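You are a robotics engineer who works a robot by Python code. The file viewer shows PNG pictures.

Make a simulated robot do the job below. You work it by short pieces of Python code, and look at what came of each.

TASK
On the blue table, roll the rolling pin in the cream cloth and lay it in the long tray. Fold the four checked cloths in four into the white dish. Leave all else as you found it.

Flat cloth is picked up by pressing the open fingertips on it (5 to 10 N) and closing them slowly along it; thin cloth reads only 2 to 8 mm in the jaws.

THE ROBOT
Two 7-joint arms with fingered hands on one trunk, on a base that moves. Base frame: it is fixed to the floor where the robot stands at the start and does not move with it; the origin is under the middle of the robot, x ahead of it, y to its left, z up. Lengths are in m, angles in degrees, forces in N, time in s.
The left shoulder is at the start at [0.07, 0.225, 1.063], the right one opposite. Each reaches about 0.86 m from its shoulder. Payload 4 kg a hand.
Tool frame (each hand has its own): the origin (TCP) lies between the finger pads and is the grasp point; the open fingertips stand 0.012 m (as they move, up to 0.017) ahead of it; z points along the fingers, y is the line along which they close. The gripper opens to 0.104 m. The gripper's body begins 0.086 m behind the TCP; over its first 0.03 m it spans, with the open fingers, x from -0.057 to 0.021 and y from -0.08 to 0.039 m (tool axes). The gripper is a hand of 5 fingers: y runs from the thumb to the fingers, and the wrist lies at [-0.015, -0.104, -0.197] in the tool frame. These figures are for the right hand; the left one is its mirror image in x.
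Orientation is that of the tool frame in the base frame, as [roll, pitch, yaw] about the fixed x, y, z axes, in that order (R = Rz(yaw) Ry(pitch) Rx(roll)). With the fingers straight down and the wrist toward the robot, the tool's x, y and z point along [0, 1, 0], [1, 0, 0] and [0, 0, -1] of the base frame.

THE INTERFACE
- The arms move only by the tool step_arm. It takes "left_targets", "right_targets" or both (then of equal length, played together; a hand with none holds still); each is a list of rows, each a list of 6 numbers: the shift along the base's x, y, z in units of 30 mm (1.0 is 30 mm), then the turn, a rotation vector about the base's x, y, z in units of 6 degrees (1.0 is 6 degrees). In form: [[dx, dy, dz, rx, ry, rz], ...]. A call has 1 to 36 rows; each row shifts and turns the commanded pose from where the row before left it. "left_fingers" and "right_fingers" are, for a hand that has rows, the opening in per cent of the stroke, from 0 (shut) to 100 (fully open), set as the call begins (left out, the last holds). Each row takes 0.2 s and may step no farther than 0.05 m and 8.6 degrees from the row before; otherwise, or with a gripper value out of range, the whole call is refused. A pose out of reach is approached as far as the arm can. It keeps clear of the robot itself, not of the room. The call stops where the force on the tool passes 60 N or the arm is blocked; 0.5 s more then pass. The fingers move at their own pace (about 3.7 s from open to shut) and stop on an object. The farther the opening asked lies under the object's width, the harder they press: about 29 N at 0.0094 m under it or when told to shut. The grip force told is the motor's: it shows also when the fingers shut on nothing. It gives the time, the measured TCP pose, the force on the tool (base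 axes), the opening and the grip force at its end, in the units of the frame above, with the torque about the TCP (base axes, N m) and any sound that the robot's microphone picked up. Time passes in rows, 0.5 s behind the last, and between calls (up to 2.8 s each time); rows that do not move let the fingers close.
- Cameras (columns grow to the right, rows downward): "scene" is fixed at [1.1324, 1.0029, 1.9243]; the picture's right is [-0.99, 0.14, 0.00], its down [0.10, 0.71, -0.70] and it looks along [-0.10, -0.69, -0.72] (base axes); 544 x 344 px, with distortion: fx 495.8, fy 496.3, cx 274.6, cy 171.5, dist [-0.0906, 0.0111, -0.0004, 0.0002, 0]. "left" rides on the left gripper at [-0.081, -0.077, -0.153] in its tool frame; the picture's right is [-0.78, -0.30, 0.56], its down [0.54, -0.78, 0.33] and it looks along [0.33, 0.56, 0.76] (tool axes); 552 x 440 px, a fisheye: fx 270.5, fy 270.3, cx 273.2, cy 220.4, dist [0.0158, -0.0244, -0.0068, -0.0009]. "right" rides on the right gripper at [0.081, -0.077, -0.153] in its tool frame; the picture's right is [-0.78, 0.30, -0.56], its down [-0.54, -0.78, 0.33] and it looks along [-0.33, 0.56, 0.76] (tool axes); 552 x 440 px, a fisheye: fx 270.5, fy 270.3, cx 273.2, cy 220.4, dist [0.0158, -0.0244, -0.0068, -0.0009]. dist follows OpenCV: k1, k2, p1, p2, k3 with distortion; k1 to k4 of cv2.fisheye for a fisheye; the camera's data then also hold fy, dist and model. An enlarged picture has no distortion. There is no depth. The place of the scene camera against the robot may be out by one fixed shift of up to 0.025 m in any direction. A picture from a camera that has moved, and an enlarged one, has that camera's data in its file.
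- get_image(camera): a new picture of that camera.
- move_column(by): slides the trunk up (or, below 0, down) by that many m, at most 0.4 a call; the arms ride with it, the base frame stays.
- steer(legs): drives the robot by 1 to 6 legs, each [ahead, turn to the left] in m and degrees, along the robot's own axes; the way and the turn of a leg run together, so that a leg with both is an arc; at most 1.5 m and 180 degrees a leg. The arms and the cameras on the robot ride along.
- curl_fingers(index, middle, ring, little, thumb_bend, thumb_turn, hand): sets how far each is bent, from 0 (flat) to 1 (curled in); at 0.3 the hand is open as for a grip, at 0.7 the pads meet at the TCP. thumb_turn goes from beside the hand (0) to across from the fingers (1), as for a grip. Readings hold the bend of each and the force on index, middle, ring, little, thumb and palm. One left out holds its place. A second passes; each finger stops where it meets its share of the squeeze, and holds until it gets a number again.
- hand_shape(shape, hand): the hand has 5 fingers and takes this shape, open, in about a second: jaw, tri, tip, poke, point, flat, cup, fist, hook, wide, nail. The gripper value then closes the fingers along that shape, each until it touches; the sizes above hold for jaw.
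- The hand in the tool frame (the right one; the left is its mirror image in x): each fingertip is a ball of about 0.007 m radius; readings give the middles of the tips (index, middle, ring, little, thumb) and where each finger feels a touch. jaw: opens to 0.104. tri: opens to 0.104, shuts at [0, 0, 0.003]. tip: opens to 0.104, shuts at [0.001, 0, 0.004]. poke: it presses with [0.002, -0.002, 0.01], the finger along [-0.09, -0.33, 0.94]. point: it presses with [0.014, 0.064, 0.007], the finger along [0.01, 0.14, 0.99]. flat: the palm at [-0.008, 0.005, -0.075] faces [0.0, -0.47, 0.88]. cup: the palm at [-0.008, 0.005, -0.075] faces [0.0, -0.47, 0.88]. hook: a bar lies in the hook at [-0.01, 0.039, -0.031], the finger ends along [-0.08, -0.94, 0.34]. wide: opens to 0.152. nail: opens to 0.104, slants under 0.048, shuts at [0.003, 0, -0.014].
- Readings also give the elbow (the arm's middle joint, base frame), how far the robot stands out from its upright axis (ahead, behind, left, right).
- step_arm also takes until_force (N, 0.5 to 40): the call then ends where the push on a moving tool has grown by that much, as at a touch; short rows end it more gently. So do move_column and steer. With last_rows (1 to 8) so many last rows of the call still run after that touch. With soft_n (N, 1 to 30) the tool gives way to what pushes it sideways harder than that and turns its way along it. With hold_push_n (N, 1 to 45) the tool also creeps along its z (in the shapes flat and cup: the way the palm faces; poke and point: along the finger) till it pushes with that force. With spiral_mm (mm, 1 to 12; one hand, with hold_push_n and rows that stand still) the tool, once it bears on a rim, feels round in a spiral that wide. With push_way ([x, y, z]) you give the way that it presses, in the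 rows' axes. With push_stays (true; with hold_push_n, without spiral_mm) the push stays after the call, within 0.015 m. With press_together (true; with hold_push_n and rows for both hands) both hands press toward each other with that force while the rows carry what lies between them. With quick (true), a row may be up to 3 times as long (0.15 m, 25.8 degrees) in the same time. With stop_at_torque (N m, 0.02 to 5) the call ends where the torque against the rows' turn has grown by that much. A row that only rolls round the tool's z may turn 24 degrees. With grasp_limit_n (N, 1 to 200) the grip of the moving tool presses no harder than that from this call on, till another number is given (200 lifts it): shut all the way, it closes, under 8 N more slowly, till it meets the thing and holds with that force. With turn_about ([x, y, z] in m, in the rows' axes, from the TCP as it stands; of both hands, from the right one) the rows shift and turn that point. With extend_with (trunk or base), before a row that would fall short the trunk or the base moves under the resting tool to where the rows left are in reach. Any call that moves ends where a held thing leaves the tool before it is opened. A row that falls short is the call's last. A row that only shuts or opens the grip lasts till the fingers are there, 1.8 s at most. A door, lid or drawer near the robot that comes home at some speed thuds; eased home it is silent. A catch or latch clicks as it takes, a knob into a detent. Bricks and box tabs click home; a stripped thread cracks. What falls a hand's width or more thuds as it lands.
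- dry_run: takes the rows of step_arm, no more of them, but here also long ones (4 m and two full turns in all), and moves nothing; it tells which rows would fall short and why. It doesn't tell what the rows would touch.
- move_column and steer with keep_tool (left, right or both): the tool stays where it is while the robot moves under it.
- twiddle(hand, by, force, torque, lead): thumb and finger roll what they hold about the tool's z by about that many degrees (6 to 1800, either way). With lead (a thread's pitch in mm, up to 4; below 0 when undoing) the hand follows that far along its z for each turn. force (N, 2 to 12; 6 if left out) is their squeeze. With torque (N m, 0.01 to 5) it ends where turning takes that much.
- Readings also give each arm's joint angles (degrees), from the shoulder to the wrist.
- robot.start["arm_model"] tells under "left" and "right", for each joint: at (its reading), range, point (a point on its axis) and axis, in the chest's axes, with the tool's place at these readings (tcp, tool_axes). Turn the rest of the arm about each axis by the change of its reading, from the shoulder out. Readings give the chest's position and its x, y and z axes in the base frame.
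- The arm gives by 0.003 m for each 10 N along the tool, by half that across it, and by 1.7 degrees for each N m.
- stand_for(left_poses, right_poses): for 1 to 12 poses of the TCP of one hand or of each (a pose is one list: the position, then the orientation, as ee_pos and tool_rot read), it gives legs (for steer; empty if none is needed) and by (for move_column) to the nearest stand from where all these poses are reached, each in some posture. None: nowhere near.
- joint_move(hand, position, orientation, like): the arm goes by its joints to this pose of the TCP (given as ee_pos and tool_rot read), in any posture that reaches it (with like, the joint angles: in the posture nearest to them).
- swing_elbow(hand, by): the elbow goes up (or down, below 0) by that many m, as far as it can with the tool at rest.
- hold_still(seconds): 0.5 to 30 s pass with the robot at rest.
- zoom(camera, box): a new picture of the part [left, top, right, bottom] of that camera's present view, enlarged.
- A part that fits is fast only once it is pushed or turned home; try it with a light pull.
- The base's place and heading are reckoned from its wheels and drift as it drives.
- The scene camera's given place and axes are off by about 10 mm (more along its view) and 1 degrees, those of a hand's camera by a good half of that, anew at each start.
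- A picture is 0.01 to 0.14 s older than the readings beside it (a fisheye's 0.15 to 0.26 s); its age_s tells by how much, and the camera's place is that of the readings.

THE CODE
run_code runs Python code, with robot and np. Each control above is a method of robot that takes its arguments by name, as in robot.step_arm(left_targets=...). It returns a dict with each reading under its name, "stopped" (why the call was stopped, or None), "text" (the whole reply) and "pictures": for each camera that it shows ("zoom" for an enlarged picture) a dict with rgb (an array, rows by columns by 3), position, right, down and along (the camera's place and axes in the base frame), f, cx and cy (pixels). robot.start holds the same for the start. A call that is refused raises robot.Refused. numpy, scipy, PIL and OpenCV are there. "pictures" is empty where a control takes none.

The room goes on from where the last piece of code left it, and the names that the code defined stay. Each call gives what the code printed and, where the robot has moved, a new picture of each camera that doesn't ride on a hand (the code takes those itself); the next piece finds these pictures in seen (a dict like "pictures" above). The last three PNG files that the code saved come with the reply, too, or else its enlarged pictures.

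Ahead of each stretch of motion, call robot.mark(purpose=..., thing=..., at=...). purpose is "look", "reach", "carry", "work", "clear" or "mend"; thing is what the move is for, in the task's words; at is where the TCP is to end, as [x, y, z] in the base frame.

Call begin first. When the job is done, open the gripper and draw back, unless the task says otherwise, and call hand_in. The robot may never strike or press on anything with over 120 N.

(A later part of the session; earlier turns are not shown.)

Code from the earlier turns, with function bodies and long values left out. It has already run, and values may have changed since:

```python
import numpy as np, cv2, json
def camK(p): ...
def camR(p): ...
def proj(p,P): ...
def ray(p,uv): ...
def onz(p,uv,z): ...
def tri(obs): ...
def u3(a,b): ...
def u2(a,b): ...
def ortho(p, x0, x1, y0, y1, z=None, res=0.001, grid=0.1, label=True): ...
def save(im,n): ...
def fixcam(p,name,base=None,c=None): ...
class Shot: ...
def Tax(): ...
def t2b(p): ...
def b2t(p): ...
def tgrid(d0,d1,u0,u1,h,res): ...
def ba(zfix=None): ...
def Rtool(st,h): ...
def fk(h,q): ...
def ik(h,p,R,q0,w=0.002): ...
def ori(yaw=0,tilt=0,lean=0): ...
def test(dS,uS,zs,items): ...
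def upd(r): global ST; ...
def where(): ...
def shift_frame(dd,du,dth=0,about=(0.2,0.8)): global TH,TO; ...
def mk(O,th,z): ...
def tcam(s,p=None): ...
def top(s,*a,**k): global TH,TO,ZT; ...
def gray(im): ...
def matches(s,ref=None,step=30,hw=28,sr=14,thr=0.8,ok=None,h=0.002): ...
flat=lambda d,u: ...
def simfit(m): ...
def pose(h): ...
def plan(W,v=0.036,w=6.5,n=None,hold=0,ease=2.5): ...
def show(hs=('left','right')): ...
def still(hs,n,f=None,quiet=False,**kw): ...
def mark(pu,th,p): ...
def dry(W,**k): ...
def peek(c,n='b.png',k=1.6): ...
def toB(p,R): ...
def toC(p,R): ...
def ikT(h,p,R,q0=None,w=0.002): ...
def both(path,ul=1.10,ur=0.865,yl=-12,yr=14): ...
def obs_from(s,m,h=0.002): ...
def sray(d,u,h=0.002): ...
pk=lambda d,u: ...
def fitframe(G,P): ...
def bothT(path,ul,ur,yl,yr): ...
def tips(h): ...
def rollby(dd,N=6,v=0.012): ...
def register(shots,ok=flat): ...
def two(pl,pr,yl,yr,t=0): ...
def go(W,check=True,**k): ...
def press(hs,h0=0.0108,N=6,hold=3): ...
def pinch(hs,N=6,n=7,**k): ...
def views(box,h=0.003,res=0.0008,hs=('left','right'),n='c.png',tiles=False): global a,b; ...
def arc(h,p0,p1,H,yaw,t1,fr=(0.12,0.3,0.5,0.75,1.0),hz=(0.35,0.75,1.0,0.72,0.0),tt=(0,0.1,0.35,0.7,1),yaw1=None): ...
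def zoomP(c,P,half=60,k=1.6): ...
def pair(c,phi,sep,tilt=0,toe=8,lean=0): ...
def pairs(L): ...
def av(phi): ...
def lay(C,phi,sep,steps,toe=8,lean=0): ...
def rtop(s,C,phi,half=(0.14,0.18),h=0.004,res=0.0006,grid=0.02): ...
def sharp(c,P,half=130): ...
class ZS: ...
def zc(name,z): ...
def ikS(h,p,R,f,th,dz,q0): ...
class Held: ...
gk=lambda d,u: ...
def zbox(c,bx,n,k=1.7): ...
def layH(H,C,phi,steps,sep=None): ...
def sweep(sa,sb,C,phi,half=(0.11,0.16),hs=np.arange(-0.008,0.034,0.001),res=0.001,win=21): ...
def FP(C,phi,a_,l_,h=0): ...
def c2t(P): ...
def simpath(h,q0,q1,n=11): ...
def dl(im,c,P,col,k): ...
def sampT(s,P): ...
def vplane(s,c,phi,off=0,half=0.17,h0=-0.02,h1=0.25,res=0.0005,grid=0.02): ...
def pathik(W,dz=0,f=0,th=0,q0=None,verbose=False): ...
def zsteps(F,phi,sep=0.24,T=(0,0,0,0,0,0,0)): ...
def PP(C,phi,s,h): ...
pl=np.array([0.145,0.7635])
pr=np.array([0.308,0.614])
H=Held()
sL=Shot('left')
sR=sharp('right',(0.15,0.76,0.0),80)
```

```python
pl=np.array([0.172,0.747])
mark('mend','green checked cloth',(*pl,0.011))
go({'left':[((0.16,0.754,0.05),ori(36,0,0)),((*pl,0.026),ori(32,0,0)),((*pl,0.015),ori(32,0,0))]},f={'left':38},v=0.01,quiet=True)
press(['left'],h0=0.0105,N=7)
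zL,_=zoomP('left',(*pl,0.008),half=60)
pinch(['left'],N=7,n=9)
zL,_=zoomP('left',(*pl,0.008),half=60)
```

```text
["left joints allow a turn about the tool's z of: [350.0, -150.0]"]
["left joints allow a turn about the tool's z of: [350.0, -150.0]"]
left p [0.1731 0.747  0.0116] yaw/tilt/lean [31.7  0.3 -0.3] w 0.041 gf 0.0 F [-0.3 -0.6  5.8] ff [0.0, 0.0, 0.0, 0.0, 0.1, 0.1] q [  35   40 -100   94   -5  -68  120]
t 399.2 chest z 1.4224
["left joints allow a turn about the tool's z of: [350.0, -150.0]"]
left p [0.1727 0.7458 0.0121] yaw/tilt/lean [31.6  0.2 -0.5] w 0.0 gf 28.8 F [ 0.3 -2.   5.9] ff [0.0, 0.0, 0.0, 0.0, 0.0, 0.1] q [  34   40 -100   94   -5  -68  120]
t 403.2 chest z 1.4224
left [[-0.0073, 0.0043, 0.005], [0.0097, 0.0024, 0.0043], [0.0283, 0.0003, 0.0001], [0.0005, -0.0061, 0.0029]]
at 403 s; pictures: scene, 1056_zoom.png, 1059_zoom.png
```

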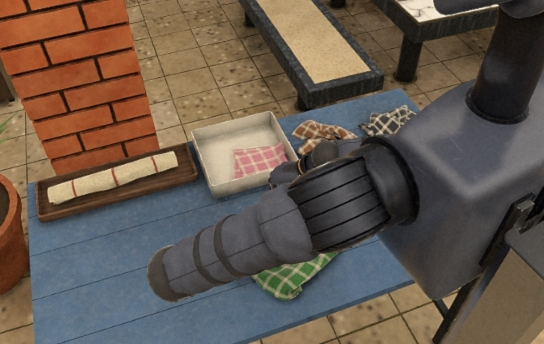

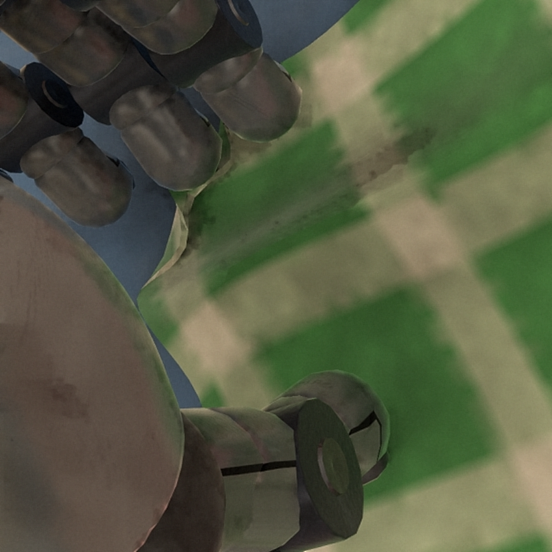

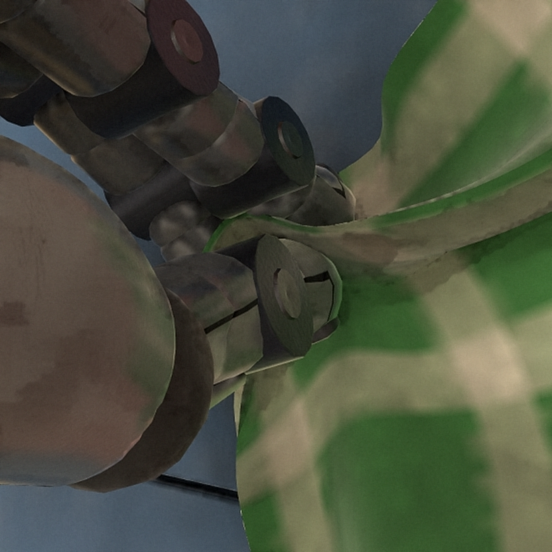

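```python
W={'left':[((0.174,0.752,0.05),ori(31,0,0))],'right':[((0.3006,0.6075,0.085),ori(45,0,0))]}
W2=pairs([((0.25,0.685,0.15),38,0.208,0,7),((0.275,0.70,0.24),36,0.212,0,7),((0.315,0.72,0.325),35,0.213,0,7)])
for h in W: W[h]+=W2[h]
mark('mend','green checked cloth',(0.315,0.72,0.325))
go(W,v=0.028)
peek('left','a.png'); peek('right','b.png')
zS,_=zoomP('scene',(0.315,0.72,0.16),half=70)
```

```text
["left joints allow a turn about the tool's z of: [240.0, -90.0]", "right joints allow a turn about the tool's z of: [80.0, -100.0]"]
left p [0.2531 0.8076 0.323 ] yaw/tilt/lean [28.1 -0.2  0.1] w 0.0 gf 28.8 F [ 1.6 -3.1 -0.8] ff [0.1, 0.1, 0.0, 0.0, 0.0, 0.0] q [ 65  63 -82 127  35 -82  88]
right p [0.3757 0.6347 0.3257] yaw/tilt/lean [42.1 -0.1 -0.2] w 0.0 gf 29.8 F [-2.1  1.9 -1.6] ff [0.0, 0.0, 0.0, 0.0, 0.0, 0.0] q [ 54   8 -59  87  34 -76  28]
t 406.6 chest z 1.4236
at 407 s; pictures: scene, a.png, b.png
```

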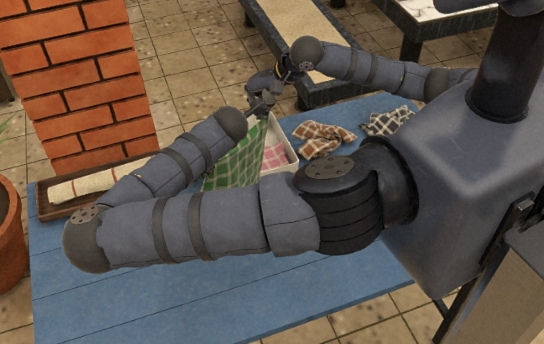

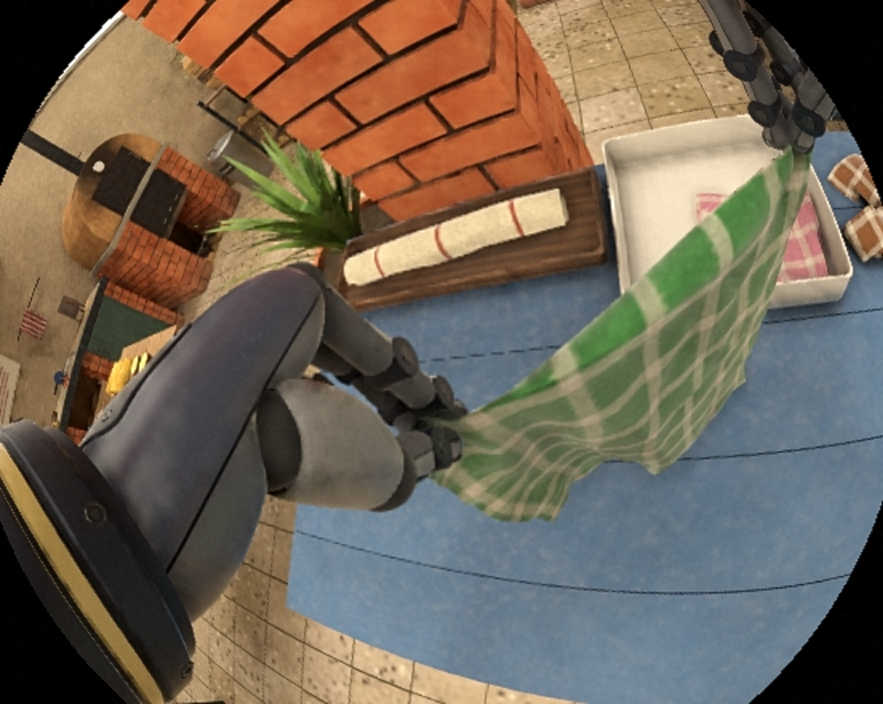

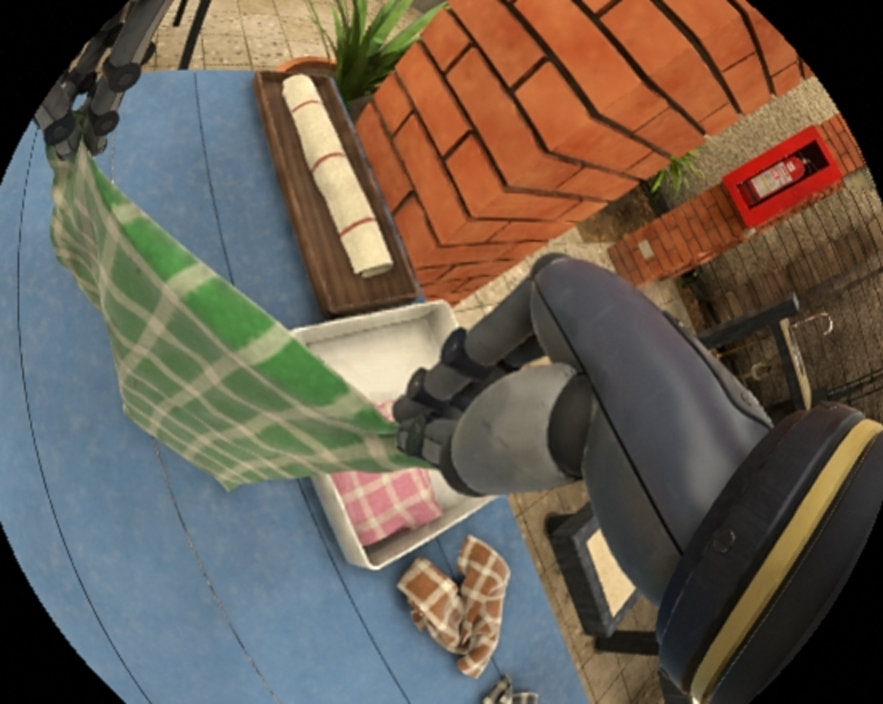

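```python
zL,_=zoomP('left',(0.30,0.70,0.02),half=95); zR,_=zoomP('right',(0.30,0.70,0.02),half=95)
```

```text
at 410 s; pictures: 1069_zoom.png, 1071_zoom.png
```

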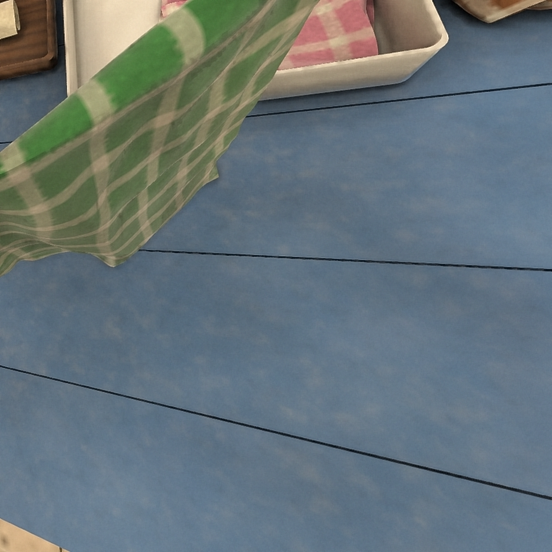

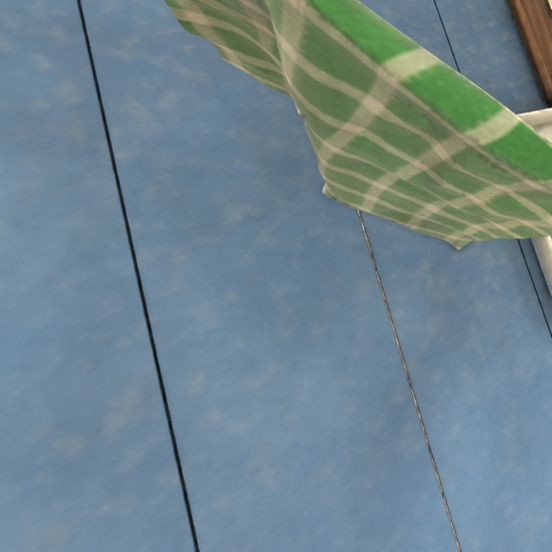

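```python
cR,cL=zc('right',zR),zc('left',zL)
print(tri([(cL,(219,176)),(cR,(459,250))]))
print(tri([(cL,(112,267)),(cR,(323,192))]))
zL,_=zoomP('left',(0.24,0.79,0.04),half=70); zR,_=zoomP('right',(0.24,0.79,0.04),half=60)
```

```text
(array([0.3508, 0.6474, 0.0114]), [0.0004, 0.0004])
(array([0.2554, 0.7467, 0.0169]), [0.0003, 0.0003])
at 410 s; pictures: 1075_zoom.png, 1077_zoom.png
```

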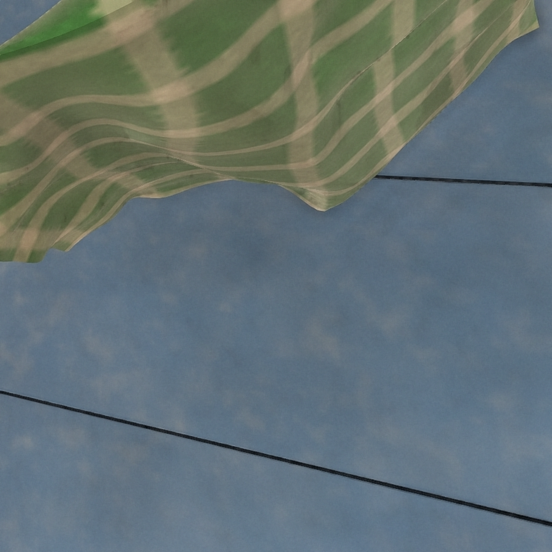

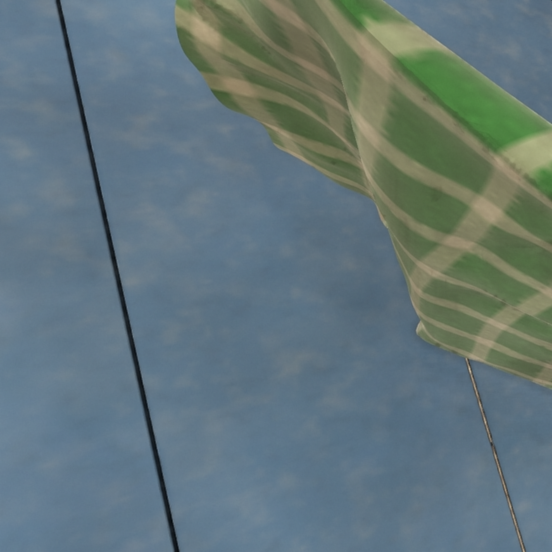

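```python
H=Held(); print(H.c,H.phi,H.sep)
C=(0.315,0.72); sp=0.208
def Z1(C,ph,S): return H.at([(PP(C,ph,s,h),p,t,sp) for s,h,p,t in S])
S1=[(-0.04,0.306,35,0),(-0.10,0.29,35,0),(-0.17,0.255,35,0),(-0.24,0.205,35,0),(-0.29,0.155,35,0)]
S2=[(-0.21,0.14,35,0),(-0.14,0.09,35,0),(-0.09,0.018,35,0)]
W=Z1(C,35,S1+S2)
print(pathik(W,verbose=True)); r=dry(W)
```

```text
[0.3144 0.7212 0.3244] 35.356478112500554 0.2119437897179345
left [0.223 0.782 0.306] [ 59.  62. -82. 132.  29. -86.  92.] 0.0 0.0
left [0.173 0.748 0.29 ] [ 53.  59. -84. 140.  21. -94.  99.] 0.0 0.0
left [0.116 0.708 0.255] [-21.  11. -21. 144. -23. -92.  37.] 0.0 0.0
left [0.059 0.668 0.205] [-30.  20. -36. 140. -34. -85.  56.] 0.0 0.0
left [0.018 0.639 0.155] [-30.  27. -49. 132. -42. -82.  74.] 0.0 0.0
left [0.083 0.685 0.14 ] [-22.  28. -39. 128. -28. -78.  68.] 0.0 0.0
left [0.141 0.725 0.09 ] [-11.  32. -39. 114. -19. -70.  72.] 0.0 0.0
left [0.182 0.754 0.018] [ -3.  30. -41.  94. -17. -57.  76.] 0.0 0.0
right [0.342 0.612 0.306] [ 66.  18. -81.  97.  41. -67.  47.] 0.0 0.0
right [0.293 0.577 0.29 ] [ 61.  25. -82. 109.  35. -70.  53.] 0.0 0.0
right [0.235 0.537 0.255] [ 48.  31. -80. 120.  24. -73.  53.] 0.0 0.0
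right [0.178 0.497 0.205] [ 22.  34. -67. 126.   9. -73.  43.] 0.0 0.0
right [0.137 0.468 0.155] [  5.  36. -61. 125.  -1. -64.  38.] 0.0 0.0
right [0.203 0.514 0.14 ] [ 16.  28. -63. 112.   6. -62.  36.] 0.0 0.0
right [0.26  0.555 0.09 ] [ 24.  20. -66.  91.  10. -52.  35.] 0.0 0.0
right [0.301 0.583 0.018] [ 30.  10. -71.  64.  11. -36.  36.] 0.0 0.0
{'left': (np.float64(0.0), 0.0), 'right': (np.float64(18.0), 0.0)}
every row is in reach
at 410 s; pictures: scene
```

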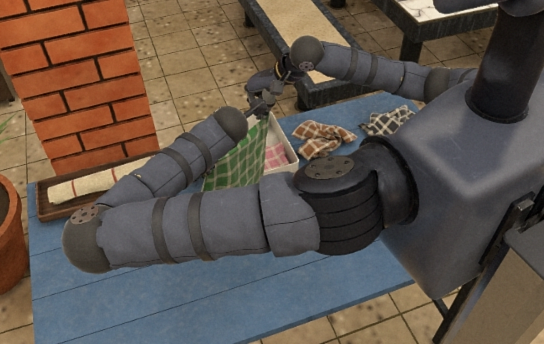

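```python
S1=[(-0.04,0.306,35,-1),(-0.10,0.29,35,-4),(-0.17,0.252,35,-6),(-0.24,0.20,35,-5),(-0.29,0.15,35,-2)]
mark('work','green checked cloth',PP(C,35,-0.29,0.15))
go(Z1(C,35,S1),v=0.028)
sL=Shot('left'); sR=Shot('right')
save(np.hstack([rtop(q,(0.2,0.64),35,half=(0.2,0.18),h=0.002,res=0.0006) for q in (sL,sR)]),'c.png')
peek('right','b.png')
```

```text
["left joints allow a turn about the tool's z of: [110.0, -10.0]", "right joints allow a turn about the tool's z of: [100.0, -270.0]"]
left p [0.0181 0.6392 0.1484] yaw/tilt/lean [27.9 -2.5 -0.1] w 0.0 gf 29.0 F [ 2.4 -2.5  0.7] ff [0.0, 0.0, 0.0, 0.1, 0.1, 0.1] q [  31   38 -111  132  -11 -107  122]
right p [0.1378 0.4669 0.1486] yaw/tilt/lean [41.6 -2.4  0.3] w 0.0 gf 28.9 F [-0.1 -0.2 -0.2] ff [0.0, 0.0, 0.1, 0.0, 0.0, 0.0] q [ 17  40 -73 124   2 -65  48]
t 413.6 chest z 1.423
at 414 s; pictures: scene, c.png, b.png
```

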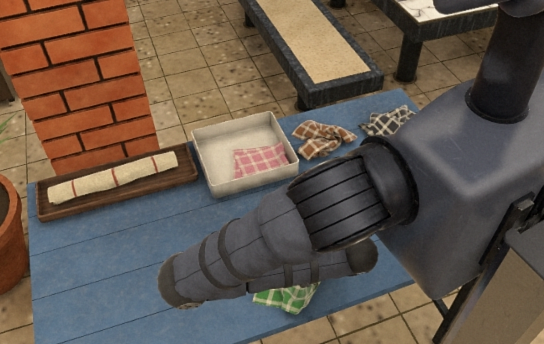

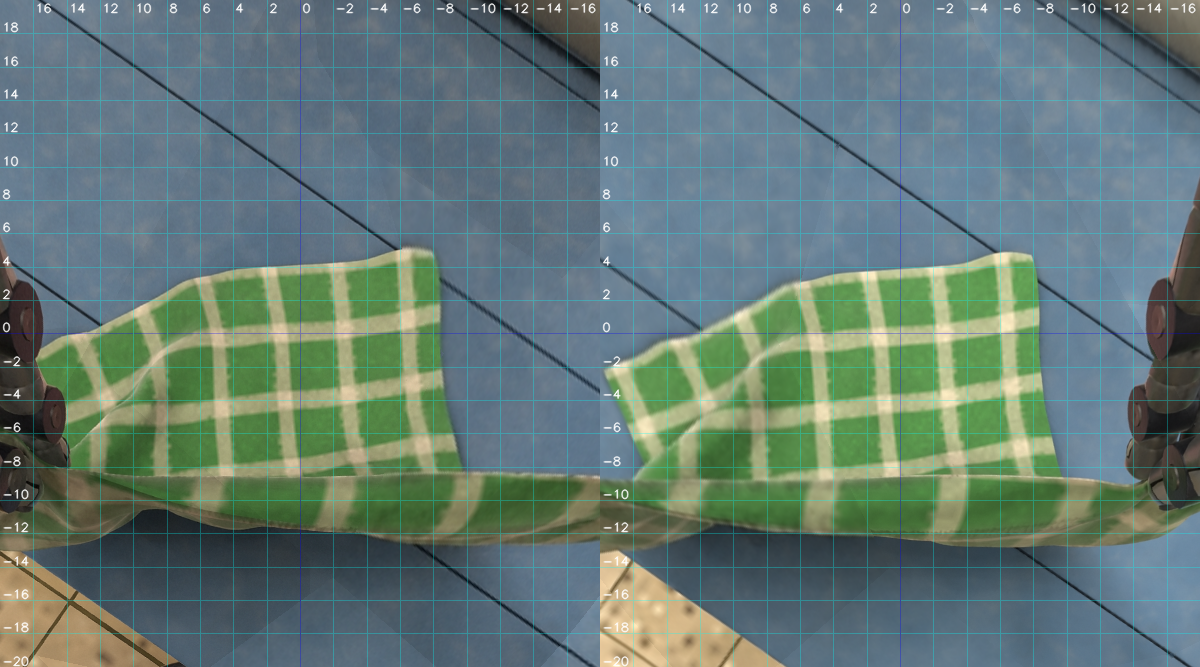

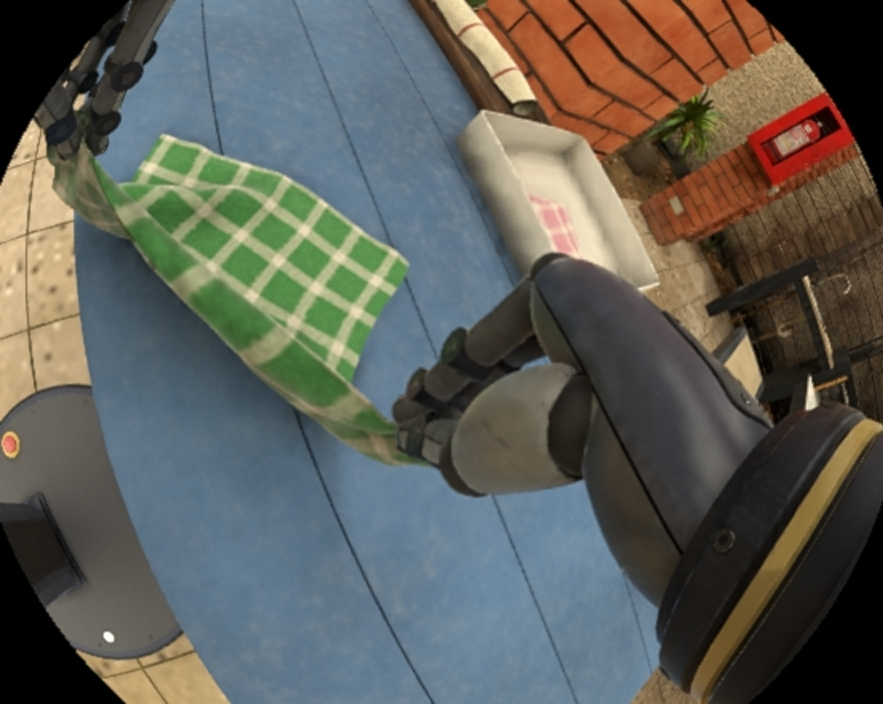

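```python
q0={'left':np.array([60,40,-85,95,60,-50,0.]),'right':np.array([40,20,-75,95,0,-65,80.])}
for ph1,Cc in [(15,(0.23,0.62)),(22,(0.225,0.62)),(22,(0.225,0.55)),(28,(0.21,0.62)),(28,(0.21,0.55))]:
    for dz in (0,-0.16):
        W=pairs([((*Cc,0.012),ph1-90,0.11,3,15,9),((*Cc,0.10),ph1-80,0.11,3,15,9)])
        print(ph1,Cc,dz,pathik(W,dz=dz,q0=q0))
W=pairs([((0.225,0.60,0.012),-68,0.11,3,15,9)]); pathik(W,dz=0,q0=q0,verbose=True)
```

```text
15 (0.23, 0.62) 0 {'left': (np.float64(20.0), 0.0), 'right': (np.float64(2.0), 0.0)}
15 (0.23, 0.62) -0.16 {'left': (np.float64(45.0), 0.0), 'right': (np.float64(0.0), 0.0)}
22 (0.225, 0.62) 0 {'left': (np.float64(34.0), 0.0), 'right': (np.float64(6.0), 0.0)}
22 (0.225, 0.62) -0.16 {'left': (np.float64(49.0), 0.0), 'right': (np.float64(2.0), 0.0)}
22 (0.225, 0.55) 0 {'left': (np.float64(30.0), 0.0), 'right': (np.float64(15.0), 0.0)}
22 (0.225, 0.55) -0.16 {'left': (np.float64(48.0), 0.0), 'right': (np.float64(8.0), 0.0)}
28 (0.21, 0.62) 0 {'left': (np.float64(41.0), 0.0), 'right': (np.float64(9.0), 0.0)}
28 (0.21, 0.62) -0.16 {'left': (np.float64(43.0), 0.0), 'right': (np.float64(4.0), 0.0)}
28 (0.21, 0.55) 0 {'left': (np.float64(36.0), 0.0), 'right': (np.float64(18.0), 0.0)}
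28 (0.21, 0.55) -0.16 {'left': (np.float64(41.0), 0.0), 'right': (np.float64(10.0), 0.0)}
left [0.276 0.621 0.012] [ 36.  11. -54.  37.  88. -62. -90.] 0.0 0.0
right [0.174 0.579 0.012] [ 10. -14. -62.  55. -34. -91. 133.] 0.0 0.0
at 414 s; pictures: none, as the robot has not moved
```

```python
C=(0.36,0.635)
Wa=H.at([((0.13,0.59,0.22),34,-5,sp),((0.20,0.635,0.31),31,-6,sp),((0.28,0.645,0.34),27,-3,sp),((*C,0.325),25,0,sp)])
S1=[(-0.05,0.297,25,-1),(-0.12,0.248,25,-4),(-0.19,0.19,25,-5),(-0.24,0.162,25,-4),(-0.295,0.148,25,-2)]
Wb=Z1(C,25,S1)
W={h:Wa[h]+Wb[h] for h in Wa}
print(pathik(W)); r=dry(W)
```

```text
{'left': (np.float64(0.0), 0.0035), 'right': (np.float64(16.0), 0.0)}
left hand would fall short: row 2 (row 2: joint 4 at its end (1 is at the shoulder); short by 0.106 m and 3.0 degrees; another posture of the arm reaches the last pose; with extend_with the robot looks for a place from which the rows are in reach)
at 414 s; pictures: scene
```

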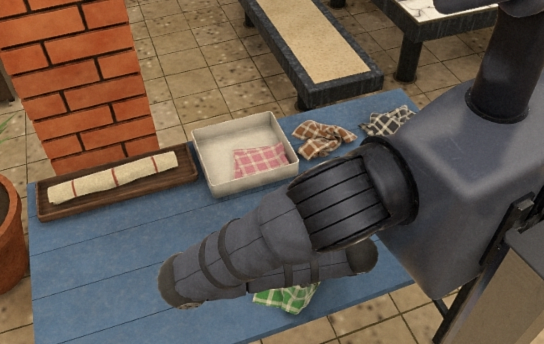

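```python
Wa=H.at([((0.14,0.595,0.21),34,-6,sp),((0.225,0.645,0.285),31,-10,sp),((0.285,0.65,0.33),28,-8,sp),((*C,0.325),25,-2,sp)])
W={h:Wa[h]+Wb[h] for h in Wa}
print(pathik(W)); r=dry(W)
if 'every row' in r['text']:
    mark('mend','green checked cloth',PP(C,25,-0.295,0.148))
    go(W,v=0.03)
    sL=Shot('left'); sR=Shot('right')
    save(np.hstack([rtop(q,(0.2,0.56),25,half=(0.2,0.18),h=0.001,res=0.0006) for q in (sL,sR)]),'c.png')
    peek('right','b.png')
```

```text
{'left': (np.float64(4.0), 0.0), 'right': (np.float64(16.0), 0.0)}
every row is in reach
["left joints allow a turn about the tool's z of: [100.0, -20.0]", "right joints allow a turn about the tool's z of: [100.0, -280.0]"]
left p [0.0482 0.6044 0.1481] yaw/tilt/lean [17.8 -2.1 -0.1] w 0.0 gf 29.8 F [ 2.7 -0.6 -0.5] ff [0.0, 0.0, 0.1, 0.0, 0.0, 0.0] q [  36   33 -111  129   -9 -102  114]
right p [0.1361 0.4165 0.1483] yaw/tilt/lean [31.8 -1.9 -0.2] w 0.0 gf 29.0 F [ 1.6  0.3 -0.9] ff [0.0, 0.0, 0.0, 0.0, 0.1, 0.0] q [  8  46 -67 128  -4 -65  55]
t 419.6 chest z 1.4234
at 420 s; pictures: scene, c.png, b.png
```

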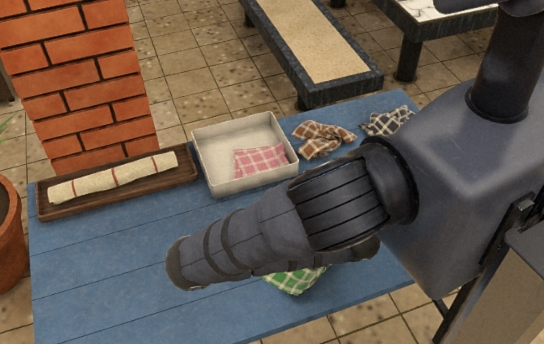

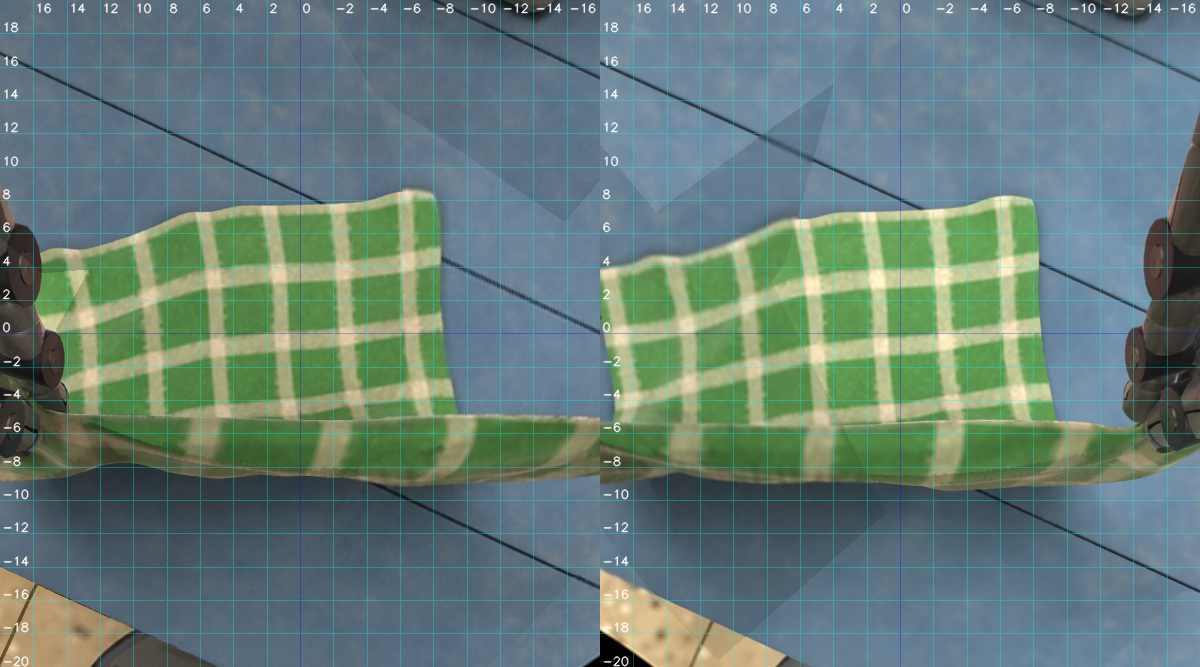

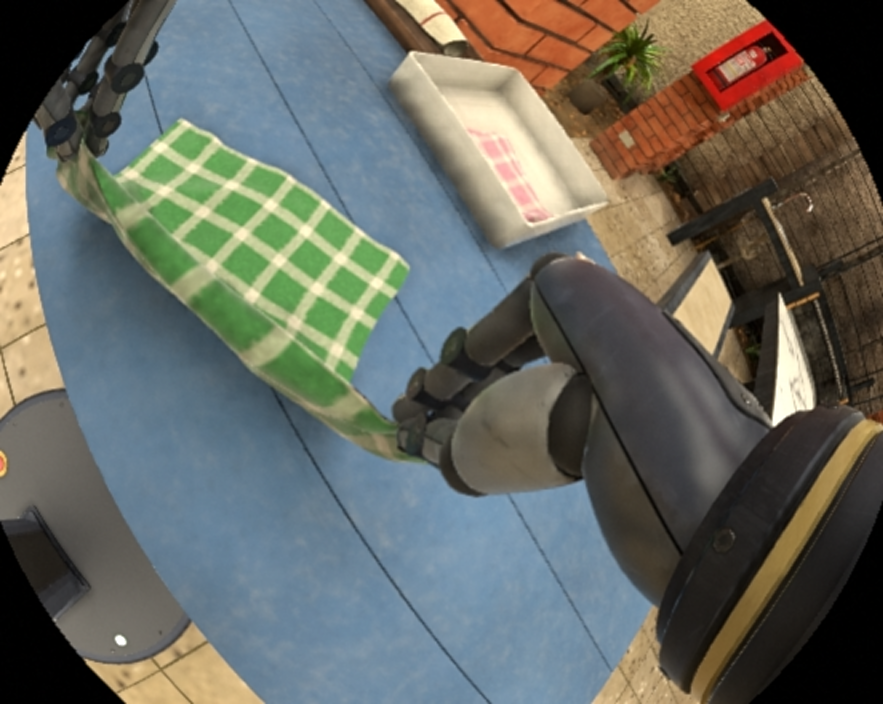

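```python
C2=(0.2,0.56)
W=H.at([(FP(C2,25,-0.085,0.015,0.135),28,0,sp),(FP(C2,25,-0.04,0.03,0.097),32,2,sp),(FP(C2,25,0.0,0.042,0.052),36,3,sp),(FP(C2,25,0.018,0.046,0.022),37.5,3,sp)])
mark('work','green checked cloth',FP(C2,25,0.018,0.046,0.022))
go(W,v=0.02)
sL=Shot('left'); sR=Shot('right')
save(np.hstack([rtop(q,(0.18,0.60),35,half=(0.15,0.19),h=0.003,res=0.0006) for q in (sL,sR)]),'c.png')
peek('right','b.png'); peek('left','a.png')
```

```text
["left joints allow a turn about the tool's z of: [350.0, -140.0]", "right joints allow a turn about the tool's z of: [80.0, -50.0]"]
left p [0.1336 0.6915 0.0223] yaw/tilt/lean [29.9  3.   0.4] w 0.0 gf 29.0 F [ 0.4 -0.8  1.7] ff [0.0, 0.0, 0.0, 0.1, 0.1, 0.0] q [  34   34 -107   99  -10  -80  125]
right p [0.2602 0.5267 0.0218] yaw/tilt/lean [43.9  3.  -0.6] w 0.0 gf 28.7 F [ 0.1 -0.  -0.1] ff [0.1, 0.0, 0.0, 0.1, 0.0, 0.0] q [ 24  22 -72  80   4 -35  42]
t 422.8 chest z 1.423
at 423 s; pictures: scene, c.png, b.png, a.png
```

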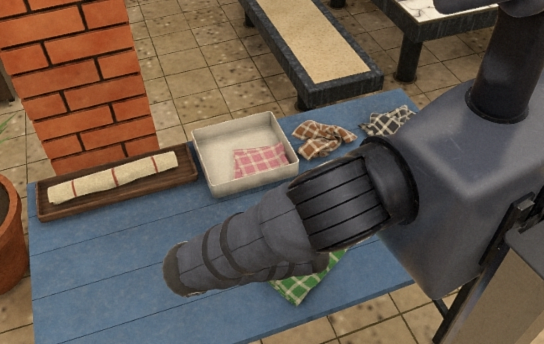

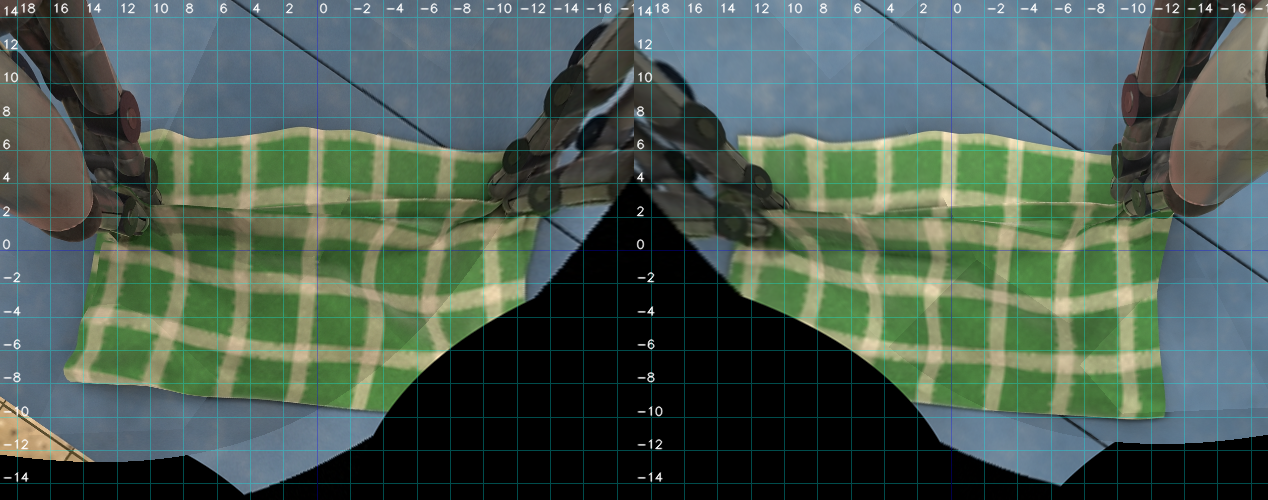

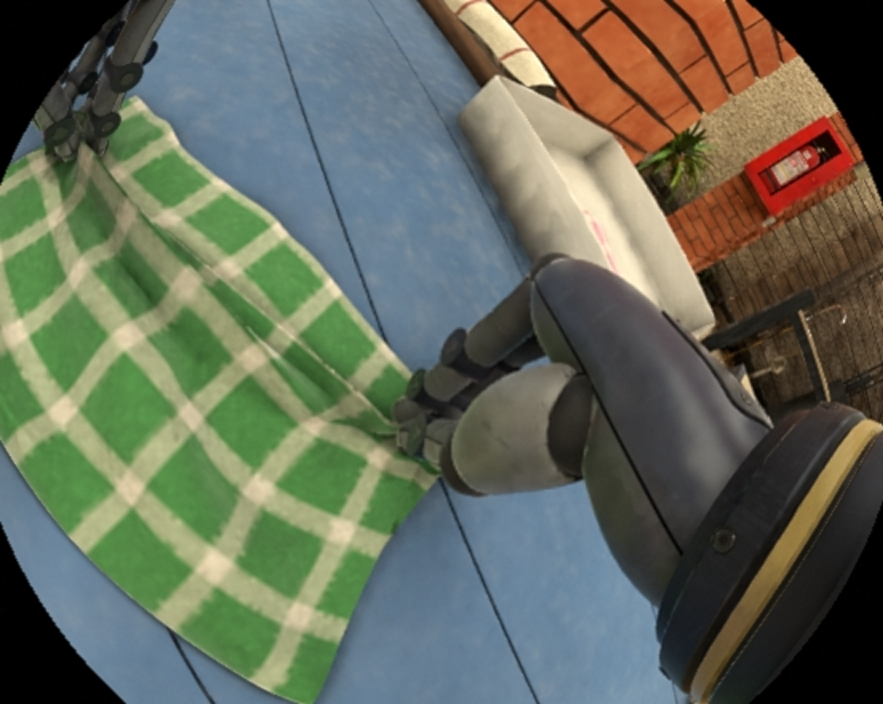

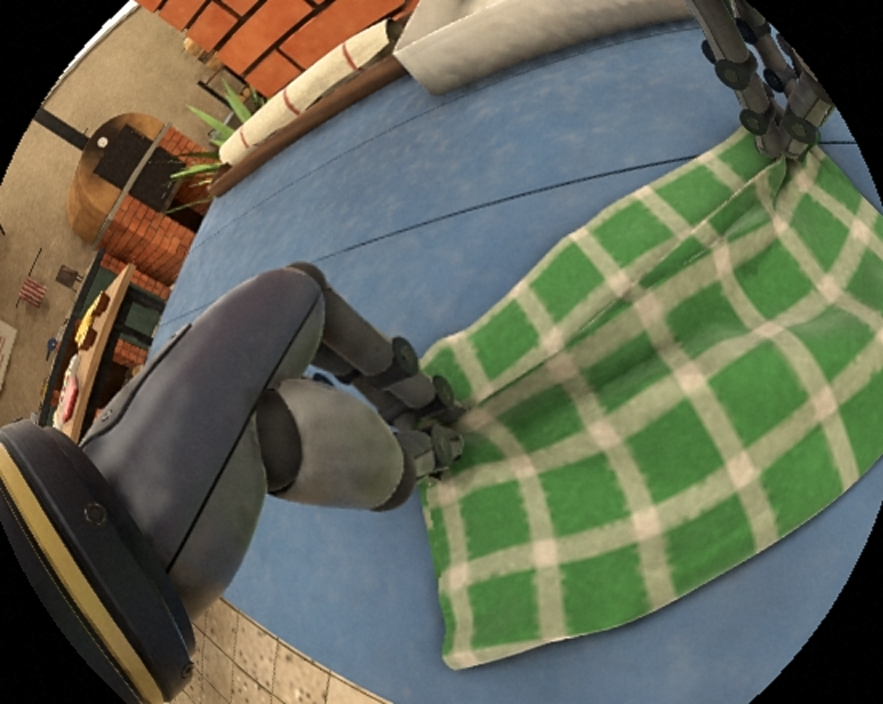

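```python
C3=(0.18,0.60)
pl=FP(C3,35,-0.069,0.125,0.05); pr=FP(C3,35,-0.090,-0.102,0.05)
mark('mend','green checked cloth',(np.array(pl)+pr)/2)
still(['left','right'],6,f={'left':34,'right':34},quiet=True)
L0,R0=pose('left'),pose('right')
W={'left':[(L0[0]+[0.004,0.003,0.035],L0[1]),((L0[0]+pl)/2+[0,0,0.03],ori(26,3,0)),(pl,ori(24,4,0))],
   'right':[(R0[0]+[0.004,0.003,0.035],R0[1]),((R0[0]+pr)/2+[0,0,0.03],ori(40,3,0)),(pr,ori(36,4,0))]}
go(W,f={'left':25,'right':25},v=0.025)
sL=Shot('left'); sR=Shot('right')
save(np.hstack([rtop(q,C3,35,half=(0.15,0.19),h=0.003,res=0.0006) for q in (sL,sR)]),'c.png')
zS,_=zoomP('scene',(0.2,0.6,0.0),half=60)
```

```text
["left joints allow a turn about the tool's z of: [350.0, -140.0]", "right joints allow a turn about the tool's z of: [80.0, -50.0]"]
["left joints allow a turn about the tool's z of: [120.0, -70.0]", "right joints allow a turn about the tool's z of: [100.0, -80.0]"]
left p [0.0524 0.6632 0.0497] yaw/tilt/lean [24.4  4.   0.2] w 0.0258 gf 0.1 F [0.8 0.4 1.2] ff [0.0, 0.0, 0.1, 0.0, 0.0, 0.0] q [  30   36 -114  110  -19  -91  126]
right p [0.1651 0.4652 0.0499] yaw/tilt/lean [36.1  3.8  0.1] w 0.0241 gf 0.1 F [ 0.4 -0.7 -1.1] ff [0.0, 0.0, 0.1, 0.0, 0.0, 0.0] q [  7  34 -68 103 -14 -45  56]
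t 427.2 chest z 1.4226
at 427 s; pictures: scene, c.png
```

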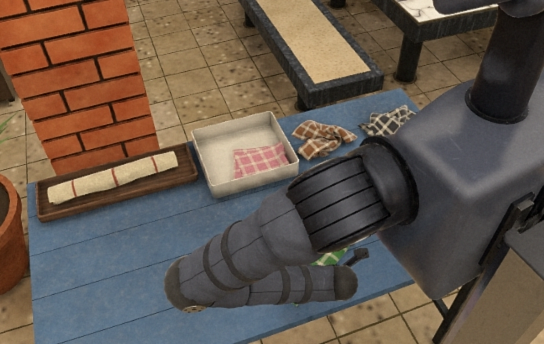

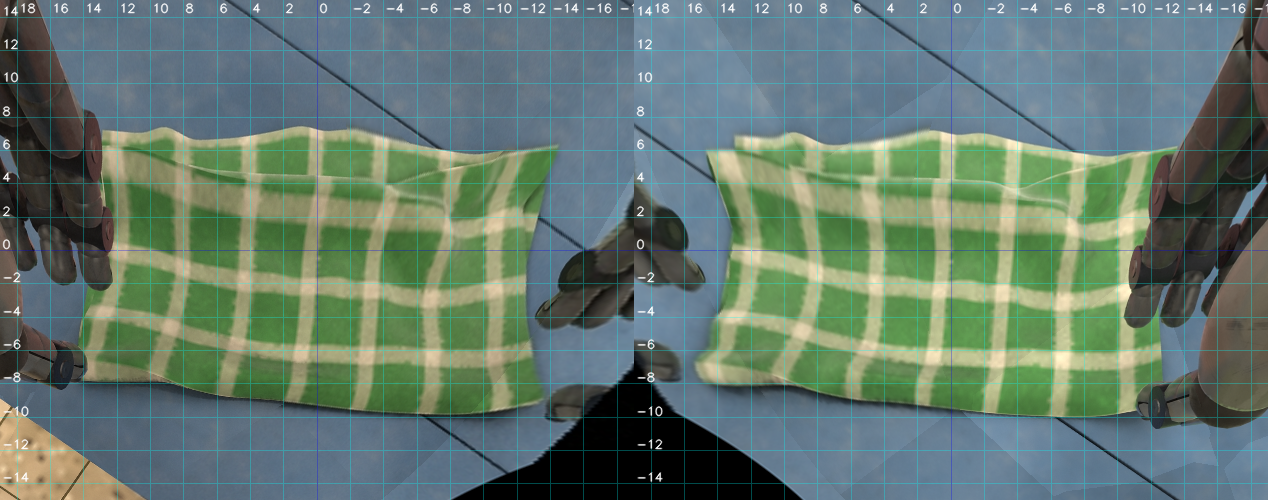

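```python
r=sweep(sL,sR,C3,35,half=(0.12,0.17))
print(type(r), [getattr(x,'shape',None) for x in r] if isinstance(r,tuple) else getattr(r,'shape',None))
zL,_=zoomP('left',FP(C3,35,0.04,-0.03,0.01),half=90); zR,_=zoomP('right',FP(C3,35,0.04,0.06,0.01),half=90)
```

```text
<class 'tuple'> [(240, 340), (240, 340)]
at 427 s; pictures: 1239_zoom.png, 1241_zoom.png
```

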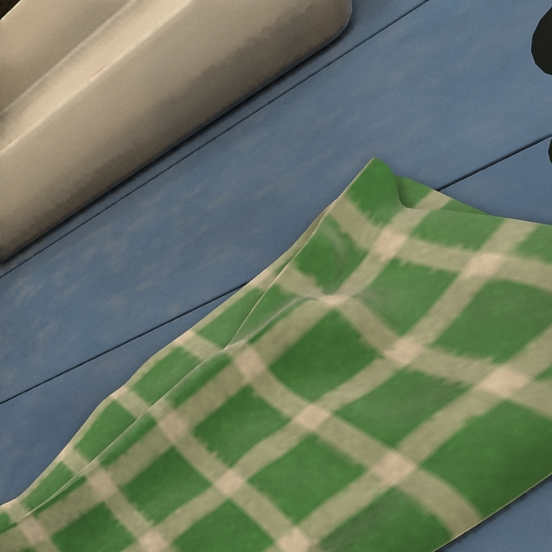

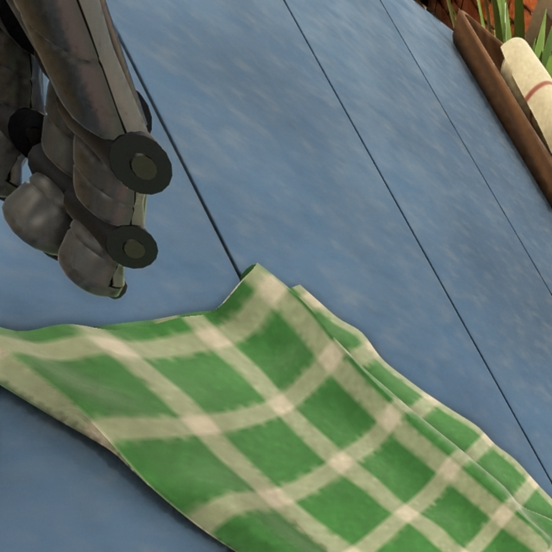

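```python
def hshow(r,s,C,phi,half,n='c.png',thr=0.6,vmax=0.03,k=3):
    hm,sc=r
    col=cv2.applyColorMap((np.clip(hm/vmax,0,1)*255).astype(np.uint8),cv2.COLORMAP_JET)[...,::-1].copy()
    col[sc<thr]=0
    col=cv2.resize(col,None,fx=k*0.6,fy=k*0.6,interpolation=cv2.INTER_NEAREST)
    im=rtop(s,C,phi,half=half,h=0.006,res=0.001/(k*0.6))
    im=cv2.resize(im,(col.shape[1],col.shape[0]))
    save(np.hstack([col,im]),n)
hshow(r,sL,C3,35,(0.12,0.17))
hm,sc=r
for a_ in (6,5,4,3,2,0,-3,-6,-8):
    print(a_,[ (int(round(hm[120-a_*10,170-l*10]*1000)) if sc[120-a_*10,170-l*10]>0.6 else '-') for l in range(13,-14,-2)])
```

```text
6 ['-', '-', '-', '-', '-', 1, 4, 3, 3, 9, 8, 15, 10, '-']
5 ['-', '-', '-', '-', '-', 5, 7, 6, 5, 4, 8, 8, 11, '-']
4 ['-', '-', '-', '-', '-', '-', '-', '-', '-', 9, 10, 9, 11, 4]
3 ['-', '-', '-', '-', '-', '-', '-', '-', '-', 30, 12, 9, 7, '-']
2 ['-', 25, 19, 7, '-', 3, 6, 17, 14, '-', 12, 8, 4, '-']
0 ['-', 8, 10, 8, 8, 8, 6, 6, 6, 6, 14, 6, 5, '-']
-3 [2, 6, 4, 3, 5, 2, 6, 6, 6, 7, 4, -6, '-', '-']
-6 [9, 9, 8, 13, 6, 7, 5, 5, 6, 7, 7, 6, 4, 15]
-8 [-7, -7, 15, 12, 12, 11, 10, 7, 7, 8, 9, 8, 9, 20]
at 427 s; pictures: c.png
```

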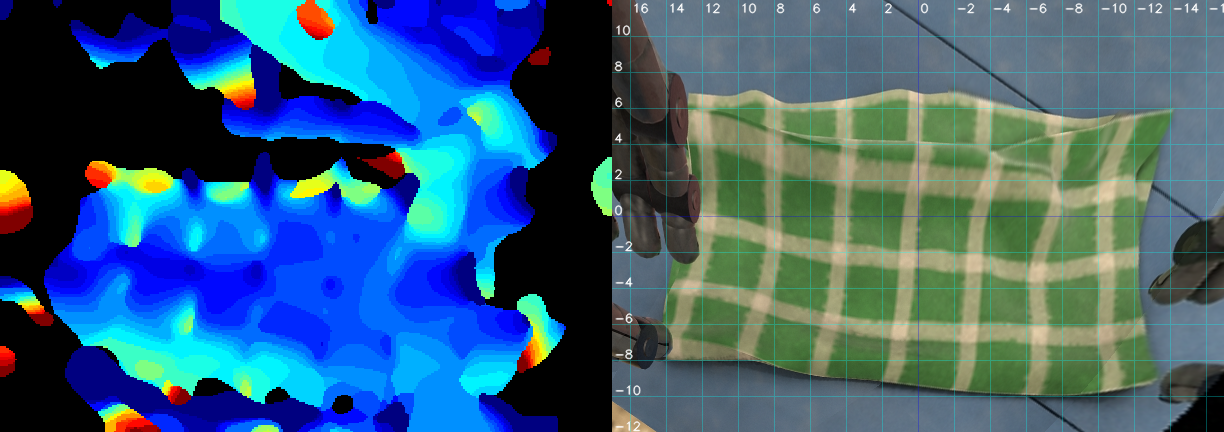

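```python
pl=np.array(FP(C3,35,-0.068,0.123,0.016)); pr=np.array(FP(C3,35,-0.088,-0.100,0.016))
mark('mend','green checked cloth',(pl+pr)/2)
go({'left':[(pl,ori(25,4,0))],'right':[(pr,ori(34,4,0))]},f={'left':28,'right':28},v=0.012,quiet=True)
press(['left','right'],h0=0.0112,N=7)
zL,_=zoomP('left',pl,half=60); zR,_=zoomP('right',pr,half=60)
```

```text
["left joints allow a turn about the tool's z of: [340.0, -140.0]", "right joints allow a turn about the tool's z of: [90.0, -80.0]"]
["left joints allow a turn about the tool's z of: [340.0, -140.0]", "right joints allow a turn about the tool's z of: [90.0, -80.0]"]
left p [0.0533 0.6614 0.0124] yaw/tilt/lean [24.8  3.8 -0.2] w 0.03 gf 0.1 F [-0.8  1.5  7.6] ff [0.0, 0.0, 0.0, 0.0, 7.4, 0.1] q [  27   33 -113  102  -20  -85  129]
right p [0.1649 0.4683 0.0119] yaw/tilt/lean [34.4  4.2  0.1] w 0.0285 gf 0.0 F [-0.2 -3.2  8.1] ff [0.1, 0.0, 0.1, 0.0, 8.1, 0.1] q [  5  30 -66  94 -20 -40  59]
t 430.3 chest z 1.4227
at 430 s; pictures: scene, 1246_zoom.png, 1248_zoom.png
```

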